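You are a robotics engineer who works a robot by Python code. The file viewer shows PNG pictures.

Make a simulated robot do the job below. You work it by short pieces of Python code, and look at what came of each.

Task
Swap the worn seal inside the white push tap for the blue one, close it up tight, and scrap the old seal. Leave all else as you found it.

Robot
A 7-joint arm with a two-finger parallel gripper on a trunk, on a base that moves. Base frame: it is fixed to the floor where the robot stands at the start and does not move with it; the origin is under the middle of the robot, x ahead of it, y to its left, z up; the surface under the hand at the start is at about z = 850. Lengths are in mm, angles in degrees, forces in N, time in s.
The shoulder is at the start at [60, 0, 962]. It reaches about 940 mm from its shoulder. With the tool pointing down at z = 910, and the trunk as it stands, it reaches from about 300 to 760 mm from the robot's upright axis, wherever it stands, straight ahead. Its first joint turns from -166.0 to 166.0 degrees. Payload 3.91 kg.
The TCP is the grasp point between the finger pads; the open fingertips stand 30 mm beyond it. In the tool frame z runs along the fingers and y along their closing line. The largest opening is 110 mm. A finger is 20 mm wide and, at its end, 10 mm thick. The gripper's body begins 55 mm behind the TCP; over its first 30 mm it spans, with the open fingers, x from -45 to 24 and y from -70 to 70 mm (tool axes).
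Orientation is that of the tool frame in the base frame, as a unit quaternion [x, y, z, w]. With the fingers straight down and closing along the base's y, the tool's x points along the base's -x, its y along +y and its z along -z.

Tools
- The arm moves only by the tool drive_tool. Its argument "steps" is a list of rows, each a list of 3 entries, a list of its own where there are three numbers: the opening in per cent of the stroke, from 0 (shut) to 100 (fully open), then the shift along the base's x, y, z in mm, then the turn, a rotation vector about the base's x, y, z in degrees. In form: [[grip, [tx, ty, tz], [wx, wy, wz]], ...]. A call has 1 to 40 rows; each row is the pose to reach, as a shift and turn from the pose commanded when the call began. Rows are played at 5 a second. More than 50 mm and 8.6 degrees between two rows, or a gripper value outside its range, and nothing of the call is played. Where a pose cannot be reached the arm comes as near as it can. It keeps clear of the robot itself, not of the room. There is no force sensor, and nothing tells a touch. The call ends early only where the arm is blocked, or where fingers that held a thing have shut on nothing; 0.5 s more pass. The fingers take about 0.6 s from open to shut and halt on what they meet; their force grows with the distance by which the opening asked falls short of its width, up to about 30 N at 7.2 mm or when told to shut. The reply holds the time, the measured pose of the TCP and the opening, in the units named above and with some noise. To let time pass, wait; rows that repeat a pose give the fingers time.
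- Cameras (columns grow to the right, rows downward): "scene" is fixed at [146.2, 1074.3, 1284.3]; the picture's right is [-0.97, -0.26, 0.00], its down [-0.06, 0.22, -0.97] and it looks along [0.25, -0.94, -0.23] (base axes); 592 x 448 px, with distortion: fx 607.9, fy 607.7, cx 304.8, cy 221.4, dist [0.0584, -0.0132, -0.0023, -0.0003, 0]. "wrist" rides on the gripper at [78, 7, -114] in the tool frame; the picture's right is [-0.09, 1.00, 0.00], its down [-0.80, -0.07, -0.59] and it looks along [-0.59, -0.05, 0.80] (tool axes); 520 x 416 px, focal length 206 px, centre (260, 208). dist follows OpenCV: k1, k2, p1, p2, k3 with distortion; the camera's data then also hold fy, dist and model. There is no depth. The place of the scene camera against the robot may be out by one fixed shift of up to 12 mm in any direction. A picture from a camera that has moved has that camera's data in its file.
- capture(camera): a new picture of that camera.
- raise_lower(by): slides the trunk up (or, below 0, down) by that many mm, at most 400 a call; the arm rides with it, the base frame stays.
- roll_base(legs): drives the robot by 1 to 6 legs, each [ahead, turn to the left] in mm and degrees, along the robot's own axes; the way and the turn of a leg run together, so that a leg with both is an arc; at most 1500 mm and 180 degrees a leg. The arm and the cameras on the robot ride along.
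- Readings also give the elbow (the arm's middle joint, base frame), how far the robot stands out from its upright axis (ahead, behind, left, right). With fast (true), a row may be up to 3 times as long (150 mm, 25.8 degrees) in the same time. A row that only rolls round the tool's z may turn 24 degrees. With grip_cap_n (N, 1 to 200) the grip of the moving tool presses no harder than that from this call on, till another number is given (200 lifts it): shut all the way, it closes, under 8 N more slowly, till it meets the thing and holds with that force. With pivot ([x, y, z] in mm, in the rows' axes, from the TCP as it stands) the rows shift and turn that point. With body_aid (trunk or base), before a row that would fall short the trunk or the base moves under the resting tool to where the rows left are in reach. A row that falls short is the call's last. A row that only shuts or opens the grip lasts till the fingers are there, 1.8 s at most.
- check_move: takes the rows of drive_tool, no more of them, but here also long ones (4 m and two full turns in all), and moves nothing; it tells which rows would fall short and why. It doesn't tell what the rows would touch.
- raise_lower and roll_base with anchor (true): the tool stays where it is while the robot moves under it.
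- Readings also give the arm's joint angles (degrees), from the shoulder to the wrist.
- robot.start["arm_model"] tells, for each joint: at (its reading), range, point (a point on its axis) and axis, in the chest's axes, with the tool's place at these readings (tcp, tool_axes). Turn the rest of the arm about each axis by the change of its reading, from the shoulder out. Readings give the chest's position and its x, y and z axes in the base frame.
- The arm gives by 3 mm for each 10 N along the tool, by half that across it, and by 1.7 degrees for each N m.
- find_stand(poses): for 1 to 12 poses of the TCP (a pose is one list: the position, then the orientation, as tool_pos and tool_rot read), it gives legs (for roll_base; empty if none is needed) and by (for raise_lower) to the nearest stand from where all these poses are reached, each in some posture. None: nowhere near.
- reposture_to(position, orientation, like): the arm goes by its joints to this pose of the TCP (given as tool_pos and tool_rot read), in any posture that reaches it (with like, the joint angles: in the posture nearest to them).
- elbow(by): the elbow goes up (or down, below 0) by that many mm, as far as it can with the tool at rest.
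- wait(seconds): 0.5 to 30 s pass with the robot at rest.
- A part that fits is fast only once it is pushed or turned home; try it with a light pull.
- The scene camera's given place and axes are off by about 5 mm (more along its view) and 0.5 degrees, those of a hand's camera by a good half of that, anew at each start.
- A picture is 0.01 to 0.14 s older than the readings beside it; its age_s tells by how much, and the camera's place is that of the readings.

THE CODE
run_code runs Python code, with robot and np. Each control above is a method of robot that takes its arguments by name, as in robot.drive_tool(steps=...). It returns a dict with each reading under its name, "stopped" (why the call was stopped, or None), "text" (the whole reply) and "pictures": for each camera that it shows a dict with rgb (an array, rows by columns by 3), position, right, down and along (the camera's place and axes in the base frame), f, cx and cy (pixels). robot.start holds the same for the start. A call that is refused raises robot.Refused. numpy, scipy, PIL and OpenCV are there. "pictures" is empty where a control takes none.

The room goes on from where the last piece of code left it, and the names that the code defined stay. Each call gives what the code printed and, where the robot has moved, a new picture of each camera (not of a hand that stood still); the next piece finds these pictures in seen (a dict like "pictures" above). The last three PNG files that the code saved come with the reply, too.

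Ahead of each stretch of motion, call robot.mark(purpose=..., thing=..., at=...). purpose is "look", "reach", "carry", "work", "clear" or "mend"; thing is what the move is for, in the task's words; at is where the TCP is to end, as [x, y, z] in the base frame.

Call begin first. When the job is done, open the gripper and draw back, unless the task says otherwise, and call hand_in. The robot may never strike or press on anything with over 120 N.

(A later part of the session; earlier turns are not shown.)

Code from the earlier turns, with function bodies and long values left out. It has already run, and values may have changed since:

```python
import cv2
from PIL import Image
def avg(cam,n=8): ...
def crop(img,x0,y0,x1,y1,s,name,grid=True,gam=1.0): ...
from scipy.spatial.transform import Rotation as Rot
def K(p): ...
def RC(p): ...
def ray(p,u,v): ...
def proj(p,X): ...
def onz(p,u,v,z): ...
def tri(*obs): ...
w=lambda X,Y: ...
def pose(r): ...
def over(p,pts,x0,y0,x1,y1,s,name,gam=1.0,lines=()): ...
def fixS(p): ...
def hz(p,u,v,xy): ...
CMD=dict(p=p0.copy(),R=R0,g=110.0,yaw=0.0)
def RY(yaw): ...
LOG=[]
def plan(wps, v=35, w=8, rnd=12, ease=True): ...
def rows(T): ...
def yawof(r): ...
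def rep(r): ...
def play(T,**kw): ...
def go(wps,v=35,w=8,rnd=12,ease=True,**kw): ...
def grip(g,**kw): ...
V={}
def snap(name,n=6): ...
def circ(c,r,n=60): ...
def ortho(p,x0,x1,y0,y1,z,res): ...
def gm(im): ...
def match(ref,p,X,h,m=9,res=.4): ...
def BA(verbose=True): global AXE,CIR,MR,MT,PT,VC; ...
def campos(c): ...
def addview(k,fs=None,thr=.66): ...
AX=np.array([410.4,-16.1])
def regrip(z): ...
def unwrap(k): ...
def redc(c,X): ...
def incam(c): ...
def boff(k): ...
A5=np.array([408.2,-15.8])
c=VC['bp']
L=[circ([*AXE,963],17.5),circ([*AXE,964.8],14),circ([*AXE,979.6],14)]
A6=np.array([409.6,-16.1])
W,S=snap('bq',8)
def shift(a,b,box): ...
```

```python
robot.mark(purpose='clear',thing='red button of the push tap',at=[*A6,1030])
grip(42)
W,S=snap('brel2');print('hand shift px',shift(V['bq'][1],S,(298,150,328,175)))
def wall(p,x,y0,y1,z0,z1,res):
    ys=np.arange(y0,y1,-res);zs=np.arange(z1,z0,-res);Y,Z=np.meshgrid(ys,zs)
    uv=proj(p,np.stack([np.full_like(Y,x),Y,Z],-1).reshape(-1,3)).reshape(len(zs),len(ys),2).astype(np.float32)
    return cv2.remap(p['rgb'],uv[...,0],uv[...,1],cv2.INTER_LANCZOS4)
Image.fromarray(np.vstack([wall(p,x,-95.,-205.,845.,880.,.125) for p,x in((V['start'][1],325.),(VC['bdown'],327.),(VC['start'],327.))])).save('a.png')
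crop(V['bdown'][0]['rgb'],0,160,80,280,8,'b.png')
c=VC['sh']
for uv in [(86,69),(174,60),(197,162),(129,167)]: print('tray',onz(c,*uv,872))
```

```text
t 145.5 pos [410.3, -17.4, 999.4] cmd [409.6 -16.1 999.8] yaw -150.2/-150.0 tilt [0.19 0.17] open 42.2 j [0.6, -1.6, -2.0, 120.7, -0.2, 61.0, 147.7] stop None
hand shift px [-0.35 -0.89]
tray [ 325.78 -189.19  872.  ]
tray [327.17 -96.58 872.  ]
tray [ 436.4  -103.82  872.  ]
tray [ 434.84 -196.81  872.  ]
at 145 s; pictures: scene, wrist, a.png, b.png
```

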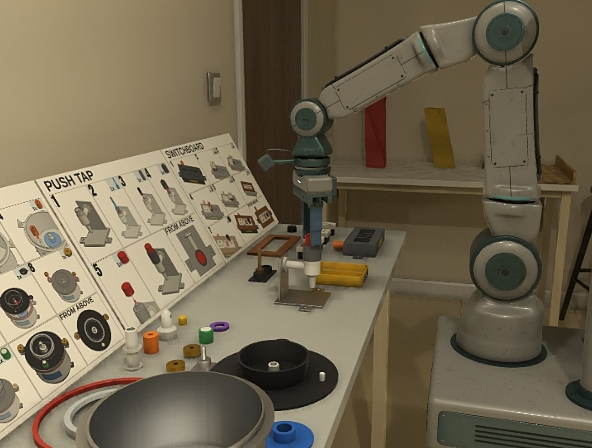

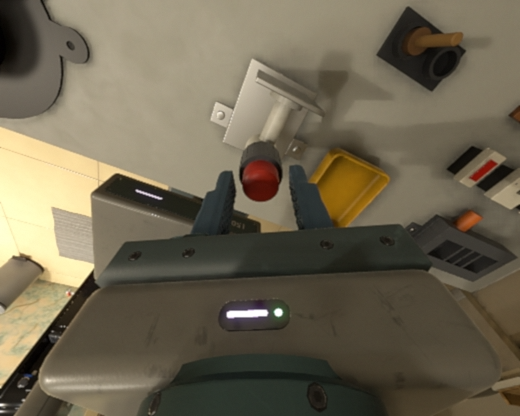

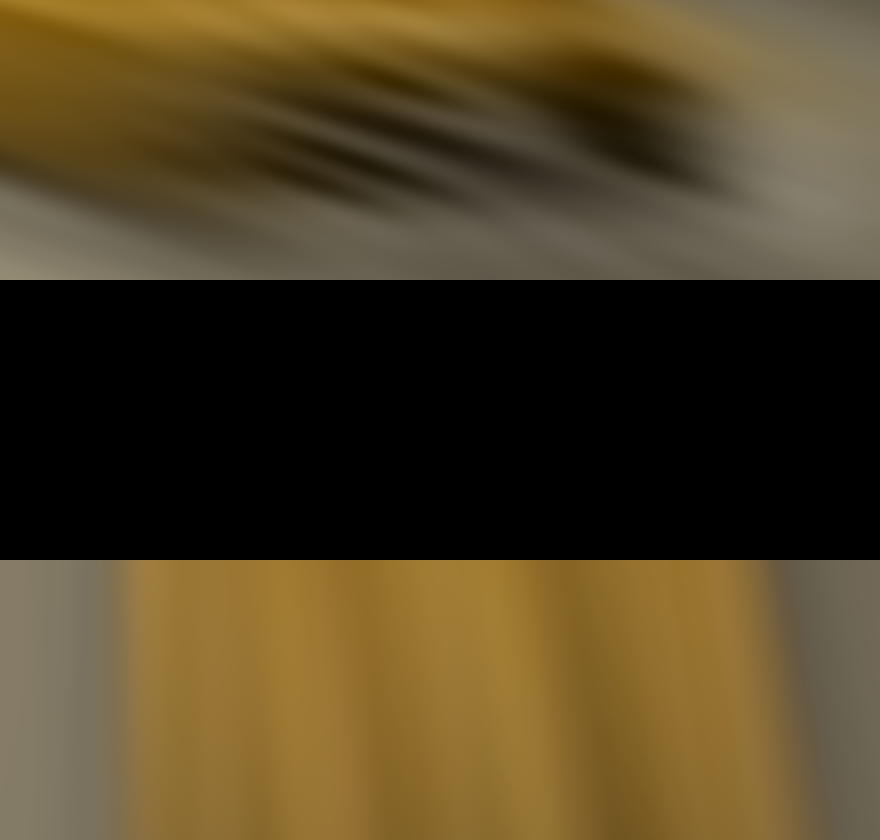

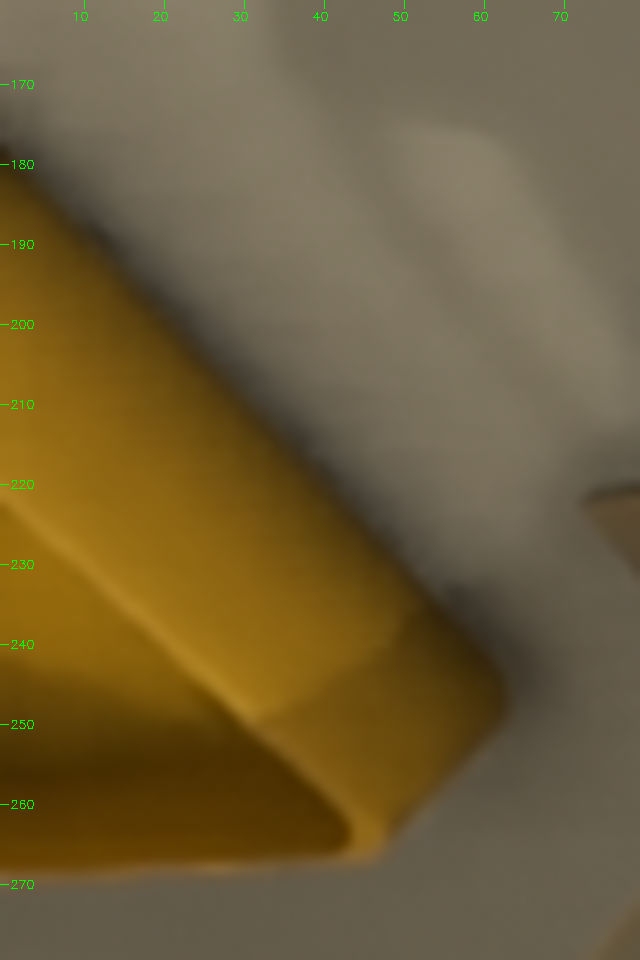

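```python
OS=np.array([550.0,-110.7])
robot.mark(purpose='reach',thing='worn seal',at=[*OS,928])
go([(*A6,1036,-148,42),(480,-63,1030,-92,32),(*OS,985,-38,24),(*OS,928,-35,24)],v=26,w=8.3,rnd=9)
W,S=snap('opre');print(campos(W))
crop(W['rgb'],215,125,305,215,9,'b.png',gam=.6)
Image.fromarray(np.hstack([crop(V[k][1]['rgb'],290,215,335,280,13,None,gam=.8) for k in('start','opre')])).save('c.png')
```

```text
t 149.7 pos [551.3, -110.5, 927.8] cmd [ 550.  -110.7  928. ] yaw -35.2/-35.0 tilt [ 0. -0.] open 22.9 j [13.6, 24.1, 1.2, 99.0, -0.6, 56.9, 22.9] stop None
[ 552.02 -109.7   927.78]
at 150 s; pictures: scene, wrist, b.png, c.png
```

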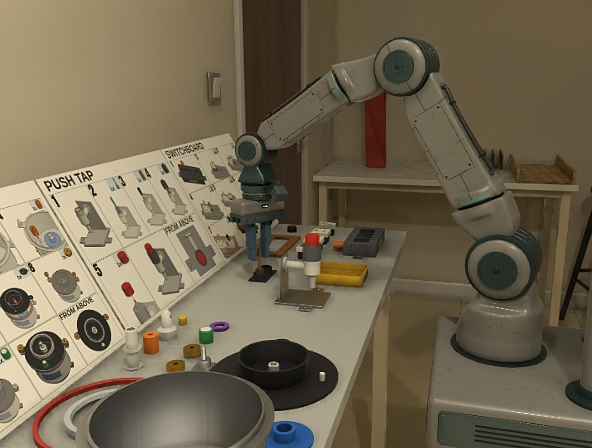

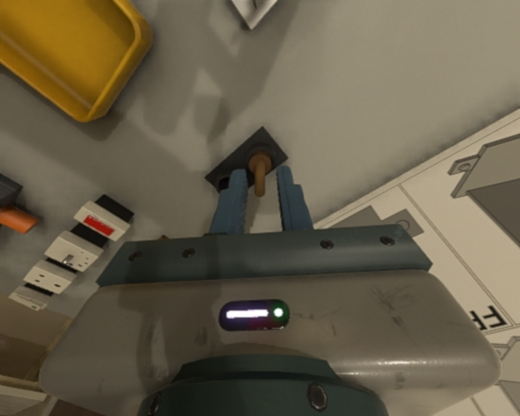

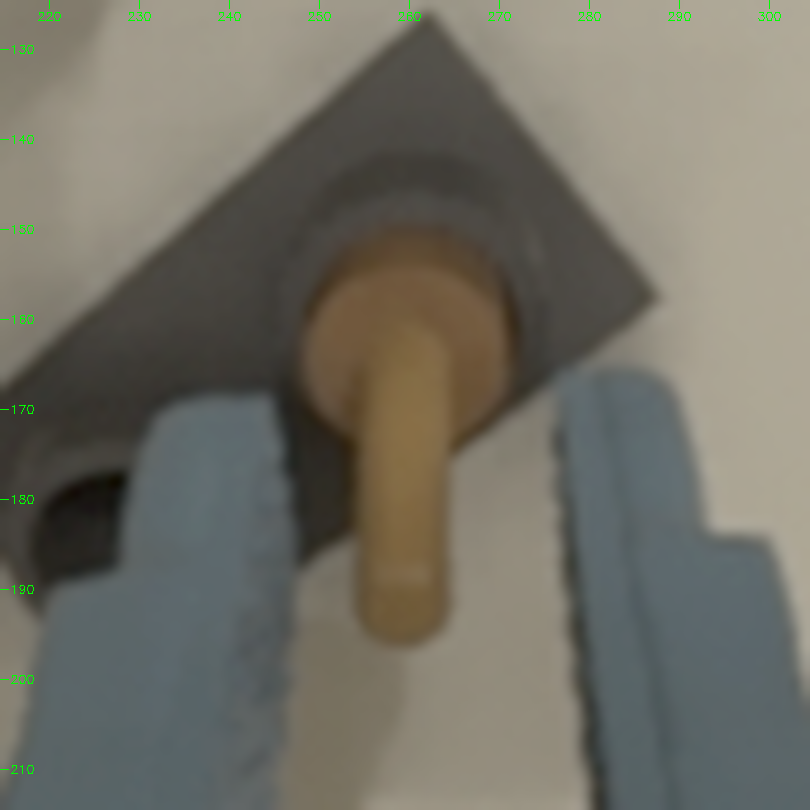

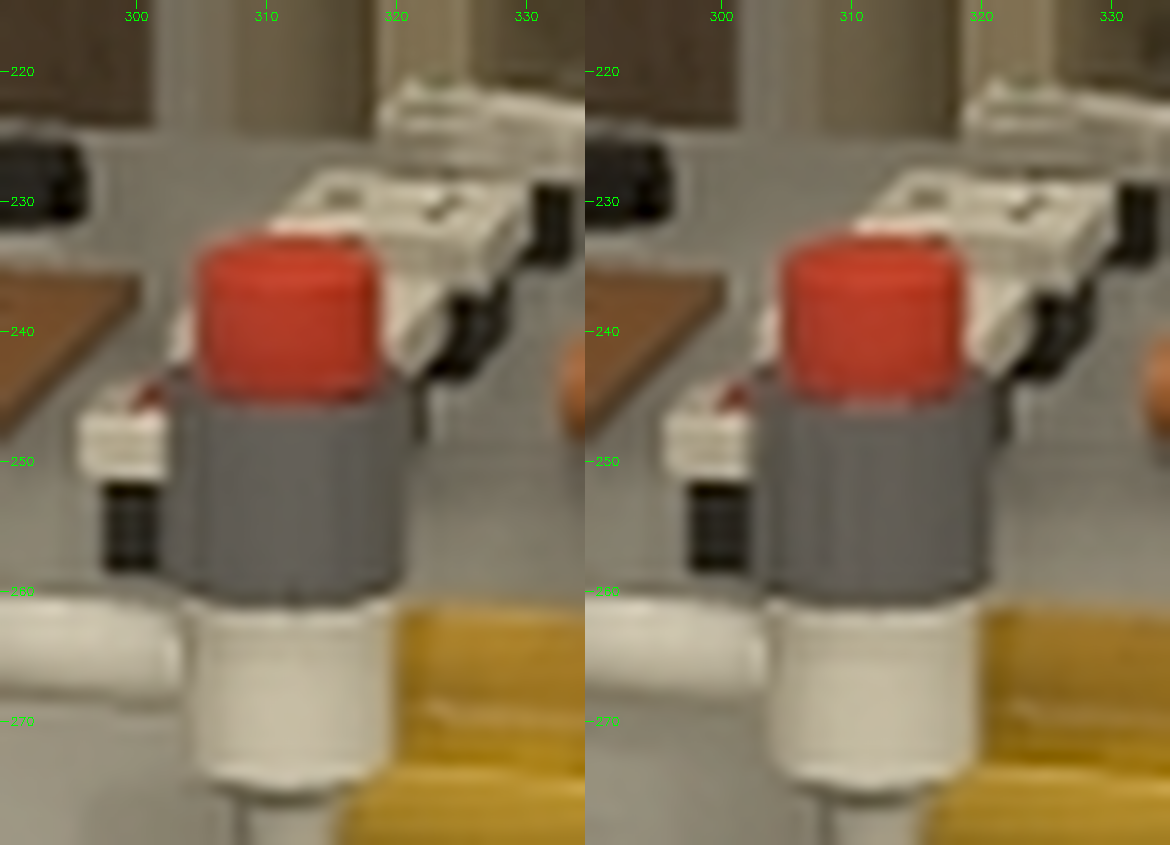

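```python
O2=np.array([549.1,-111.6])
robot.mark(purpose='reach',thing='worn seal',at=[*O2,928])
play([[*O2,928,-35,19],[*O2,928,-35,0]],grip_cap_n=20)
dirv=np.array([-.8,-.6,0]); axv=np.cross([0,0,1],dirv)
Rf=Rot.from_rotvec(axv*42,degrees=True)*RY(37); Pf=np.array([361,-160.5,918])
from scipy.interpolate import CubicSpline
rv=(Rf*CMD['R'].inv()).as_rotvec(degrees=True);print(rv,np.linalg.norm(rv))
n=15; tt=np.arange(1,n+1)/n
Bz=np.array([[*O2,958],[545,-115,1010],[365,-175,1000],Pf])
s=1-(1-tt)**1.5
Pp=((1-s)**3)[:,None]*Bz[0]+(3*s*(1-s)**2)[:,None]*Bz[1]+(3*s*s*(1-s))[:,None]*Bz[2]+(s**3)[:,None]*Bz[3]
wv=np.array([.3,.7,1,1,1,1,1,1,1,1,1,.7,.3,0,0]);fr=np.cumsum(wv)/wv.sum()
steps=[[0,[0,0,z],[0,0,0]] for z in(5,15,30)]+[[0,(p-CMD['p']).tolist(),(rv*f).tolist()] for p,f in zip(Pp,fr)]
for q in steps:
    R_=Rot.from_rotvec(q[2],degrees=True)*CMD['R'];p=CMD['p']+q[1];print(p,p+R_.apply([0,0,76]),p+R_.apply(T0))
print(robot.check_move(steps=steps)['text'])
```

```text
t 150.7 pos [548.9, -110.8, 926.9] cmd [ 549.1 -111.6  928. ] yaw -35.2/-35.0 tilt [ 0. -0.] open 6.7 j [13.7, 24.1, 1.2, 99.2, -0.6, 56.8, 22.8] stop None
[  0.68 -44.78  68.57] 81.89989188336429
[ 549.1 -111.6  933. ] [ 549.1 -111.6  857. ] [ 489.27  -61.31 1046.12]
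[ 549.1 -111.6  943. ] [ 549.1 -111.6  867. ] [ 489.27  -61.31 1056.12]
[ 549.1 -111.6  958. ] [ 549.1 -111.6  882. ] [ 489.27  -61.31 1071.12]
[ 543.12 -114.12  971.53] [ 544.74 -114.07  895.55] [ 479.29  -65.89 1083.35]
[ 529.57 -118.96  981.12] [ 534.95 -118.59  905.31] [ 456.78  -76.02 1089.58]
[ 511.   -125.22  987.09] [ 521.66 -123.89  911.86] [ 426.49  -90.96 1089.99]
[ 489.61 -132.14  989.78] [ 505.36 -129.29  915.48] [ 394.81 -107.76 1086.33]
[ 467.22 -139.1   989.52] [ 487.79 -134.19  916.52] [ 363.73 -125.62 1079.04]
[ 445.3  -145.6   986.68] [ 470.33 -138.13  915.31] [ 334.88 -143.87 1068.6 ]
[ 424.98 -151.28  981.64] [ 454.04 -140.79  912.2 ] [ 309.51 -161.94 1055.51]
[ 407.08 -155.9   974.8 ] [ 439.68 -141.98  907.57] [ 288.51 -179.38 1040.33]
[ 392.13 -159.32  966.57] [ 427.69 -141.61  901.78] [ 272.47 -195.85 1023.6 ]
[ 380.36 -161.53  957.41] [ 418.29 -139.75  895.26] [ 261.63 -211.1  1005.91]
[ 371.75 -162.59  947.81] [ 411.39 -136.52  888.44] [ 255.97 -224.99  987.9 ]
[ 366.05 -162.7   938.28] [ 406.49 -133.53  880.93] [ 253.5  -233.82  972.65]
[ 362.8  -162.1   929.47] [ 403.48 -131.59  872.99] [ 251.93 -236.88  961.43]
[ 361.36 -161.18  922.17] [ 402.04 -130.67  865.69] [ 250.49 -235.96  954.13]
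[ 361.  -160.5  918. ] [ 401.68 -129.99  861.52] [ 250.13 -235.28  949.96]
every row is in reach
at 151 s; pictures: scene, wrist
```

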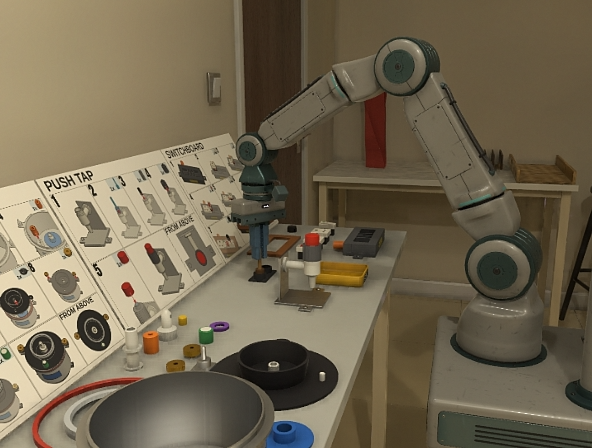

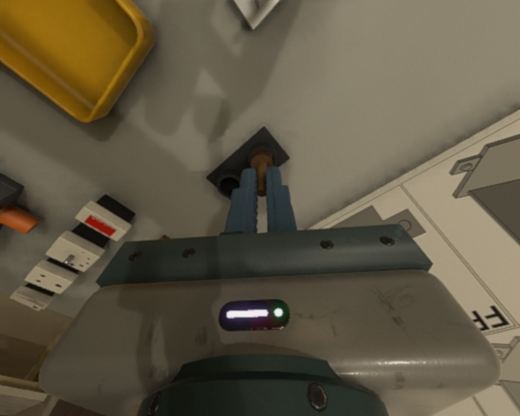

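```python
robot.mark(purpose='carry',thing='worn seal',at=Pf.tolist())
r=robot.drive_tool(steps=steps);LOG.append(r);CMD.update(p=Pf.copy(),R=Rf);print(r['text'])
W,S=snap('tray')
c=incam(W)
Image.fromarray(wall(c,326.,-95.,-205.,845.,880.,.125)).save('a.png')
Image.fromarray(crop(W['rgb'],170,60,370,220,5,None,False,.7)[::-1,::-1]).save('b.png')
crop(S['rgb'],300,220,400,300,10,'c.png',gam=.8)
```

```text
time_s: 154.7
tool_pos: [361.7, -162.2, 918.5]
tool_rot: [-0.295, 0.885, 0.112, 0.341]
opening: 6.7
joint angles: [40.8, 6.1, -11.5, 138.9, 59.3, 52.9, -134.2]
elbow: [114.6, -58.3, 1333.2]
joints allow a turn about the tool's z of: [300.0, -40.0]
trunk travel left (down, up): [-407.0, 203.0]
robot x, y, heading: [-1.9, -0.1, -0.2]
stands out: [392.0, 250.0, 258.0, 303.0]
chest position: [0.1, -0.3, 961.5]
chest axes: [[1.0, 0.0, -0.0002], [0.0, 1.0, 0.0002], [0.0002, -0.0002, 1.0]]
at 155 s; pictures: scene, wrist, a.png, b.png, c.png
```

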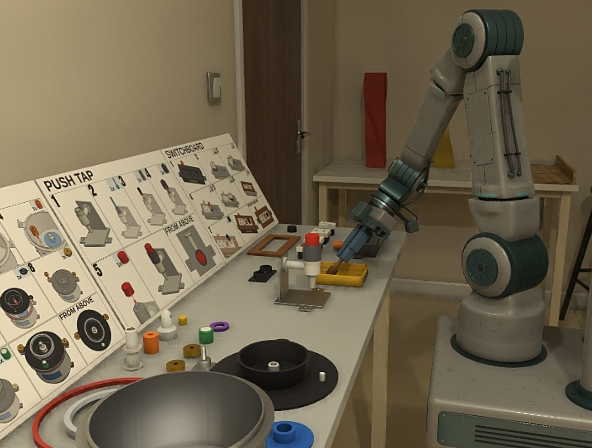

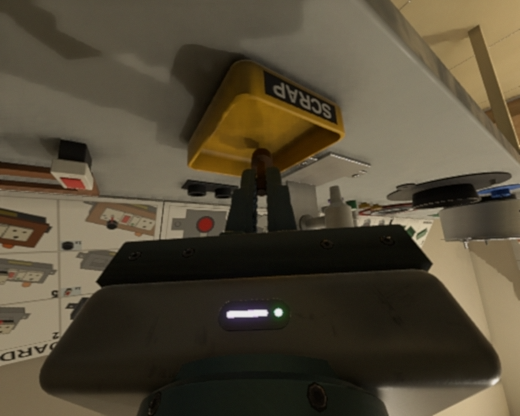

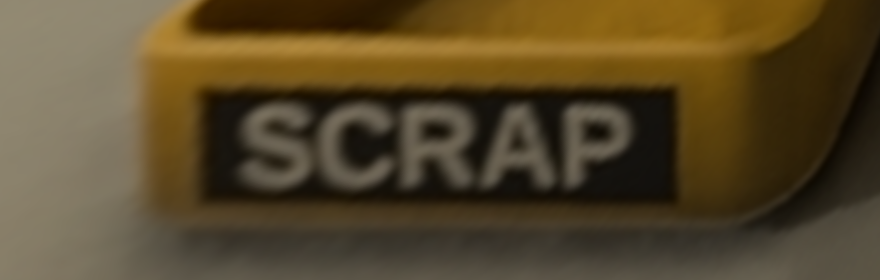

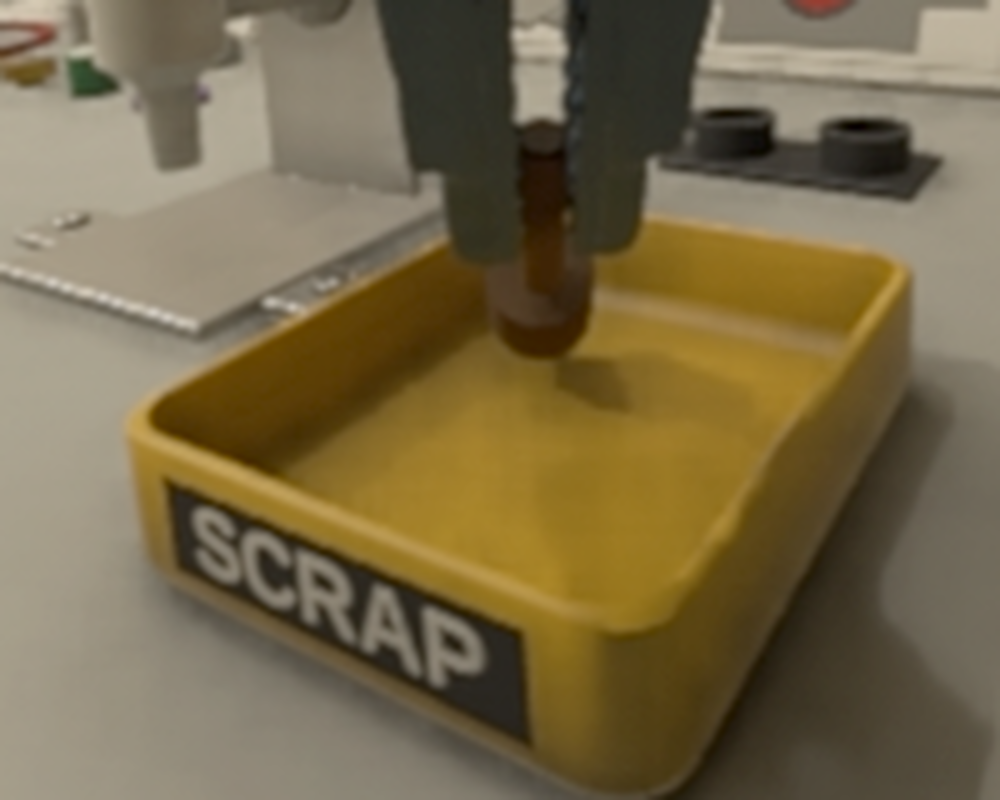

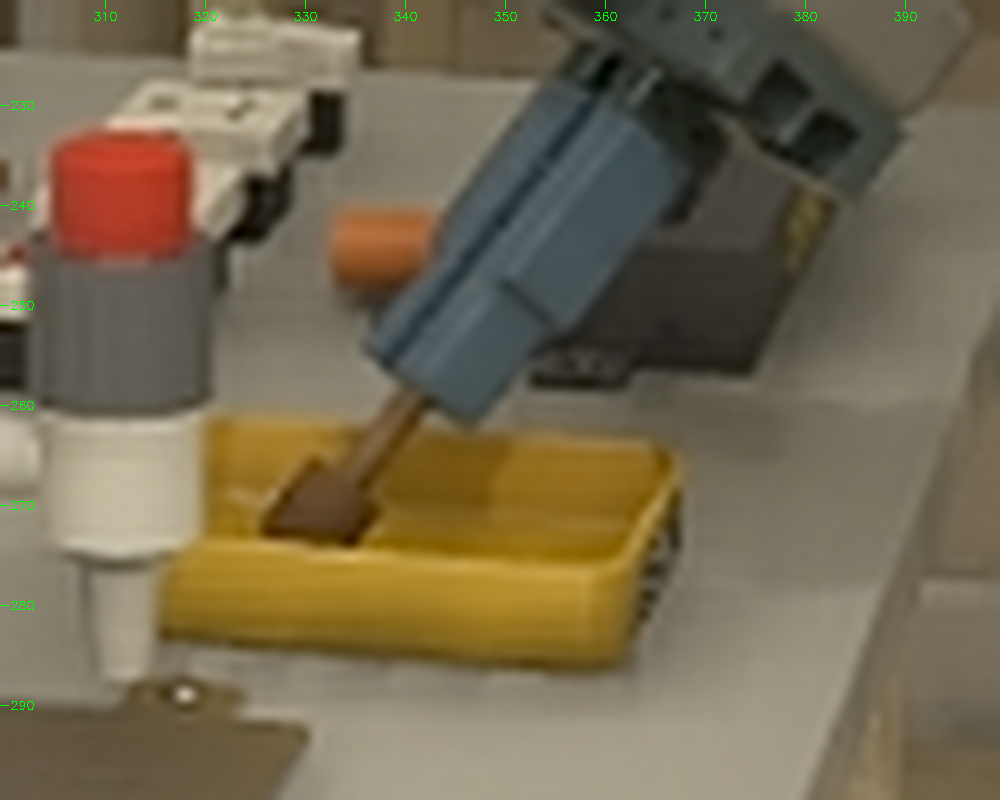

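```python
Pe=np.array([385,-165,1080.])
robot.mark(purpose='clear',thing='worn seal',at=Pe.tolist())
rv=(RY(37)*Rf.inv()).as_rotvec(degrees=True)
fr=np.cumsum([.4,.8,1,1,1,1,.7,.3]);fr/=fr[-1]
steps=[[0,[0,0,-2.5],[0,0,0]],[32,[0,0,-2.5],[0,0,0]]]+[[32+68*f,((Pe-Pf)*f).tolist(),(rv*f).tolist()] for f in fr]
r=robot.drive_tool(steps=steps,grip_cap_n=200);LOG.append(r);print(r['text'])
W,S=snap('end',10)
crop(W['rgb'],150,40,450,240,4,'a.png',gam=.8)
Image.fromarray(np.vstack([crop(V[k][1]['rgb'],110,215,410,385,3,None,False,.9) for k in('start','end')])).save('b.png')
d=np.abs(S['rgbf']-V['start'][1]['rgbf']).mean(2);Image.fromarray(np.clip(d*6,0,255).astype(np.uint8)).resize((1184,896)).save('c.png')
print('tap top shift px',shift(V['start'][1],S,(303,230,321,250)),shift(V['start'][1],S,(305,255,319,266)))
```

```text
time_s: 157.2
tool_pos: [385.2, -166.3, 1080.2]
tool_rot: [-0.317, 0.948, -0.002, 0.001]
opening: 109.9
joint angles: [29.3, -3.1, 2.2, 108.6, 0.1, 74.3, -64.1]
elbow: [75.7, -7.3, 1344.1]
joints allow a turn about the tool's z of: [230.0, -100.0]
trunk travel left (down, up): [-407.0, 203.0]
robot x, y, heading: [-1.9, -0.1, -0.2]
stands out: [438.0, 250.0, 258.0, 258.0]
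chest position: [-0.2, -0.1, 961.5]
chest axes: [[1.0, 0.0, 0.0001], [0.0, 1.0, -0.0001], [-0.0001, 0.0001, 1.0]]
tap top shift px [-0.02 -0.01] [ 0.17 -0.05]
at 157 s; pictures: scene, wrist, a.png, b.png, c.png
```

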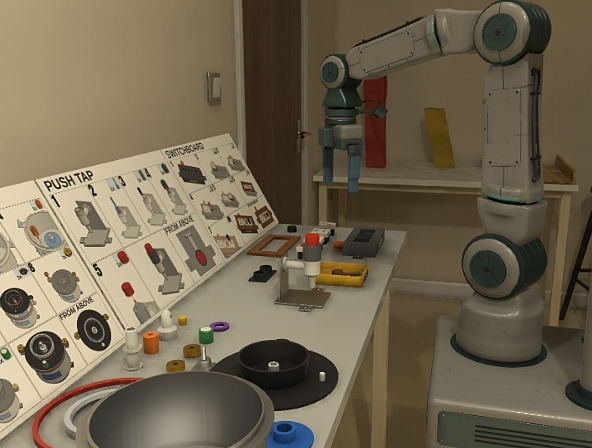

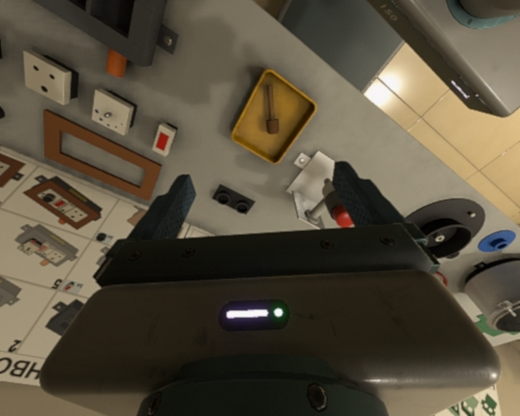

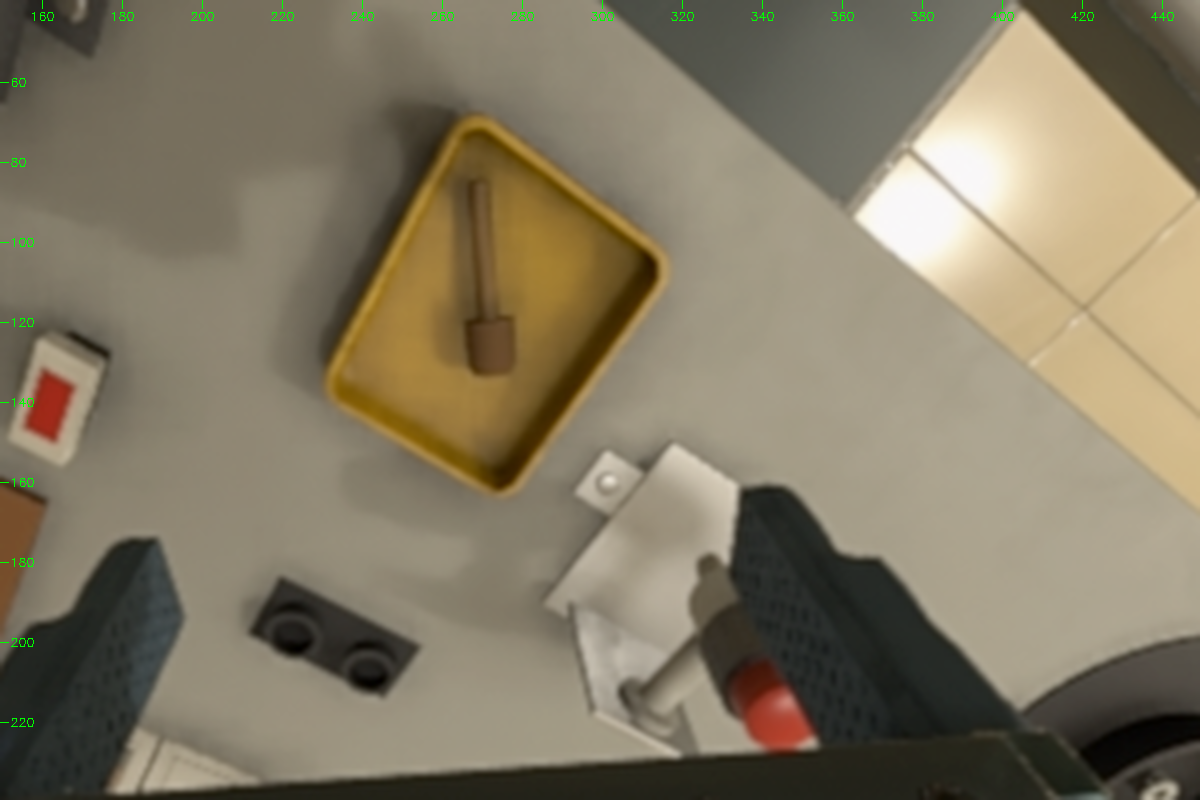

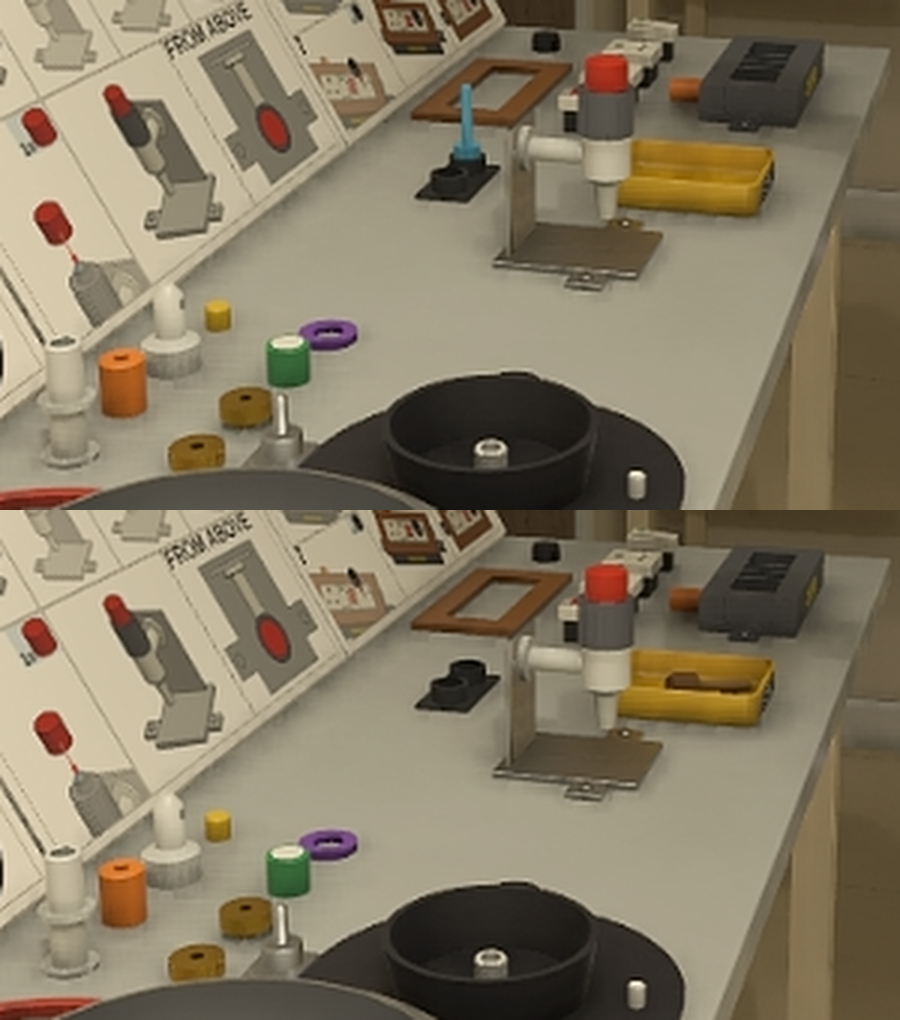

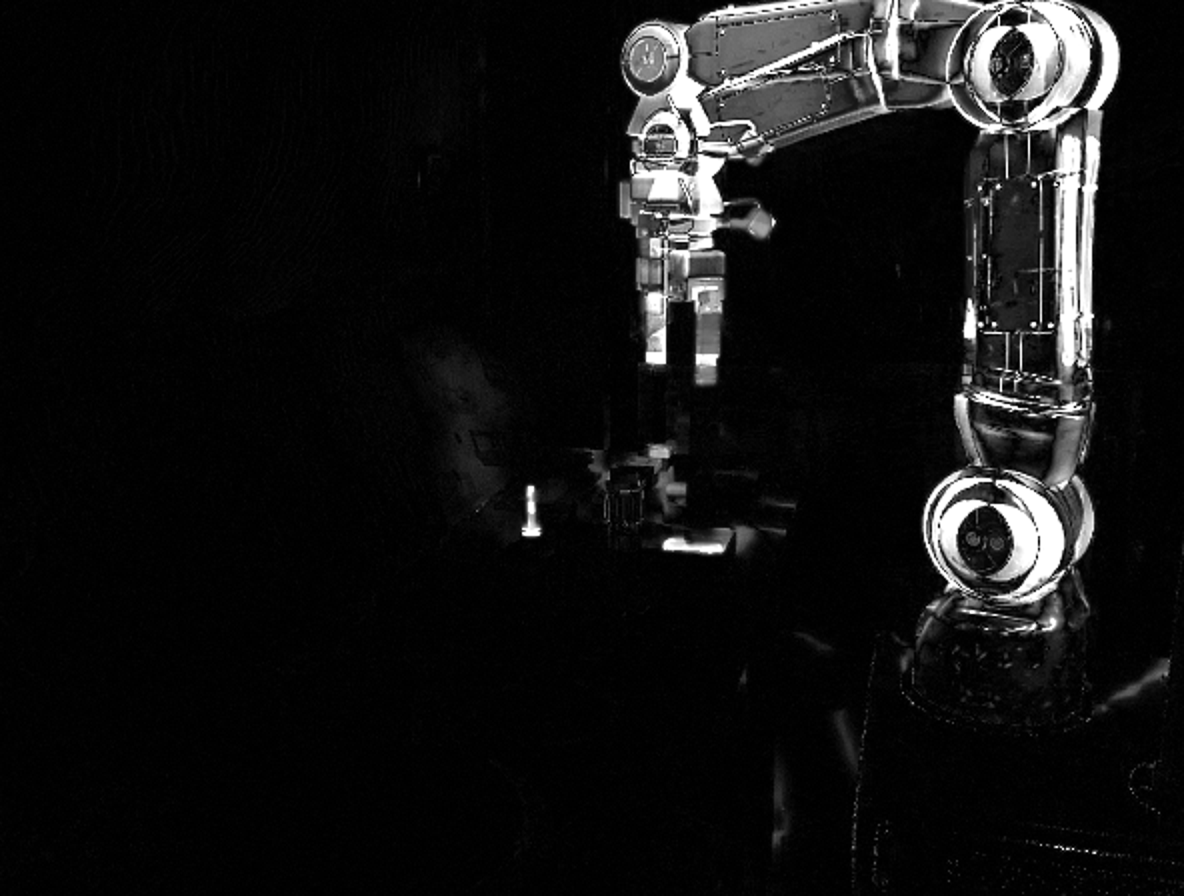

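Request:
hand_in()

```text
Handed in.
```

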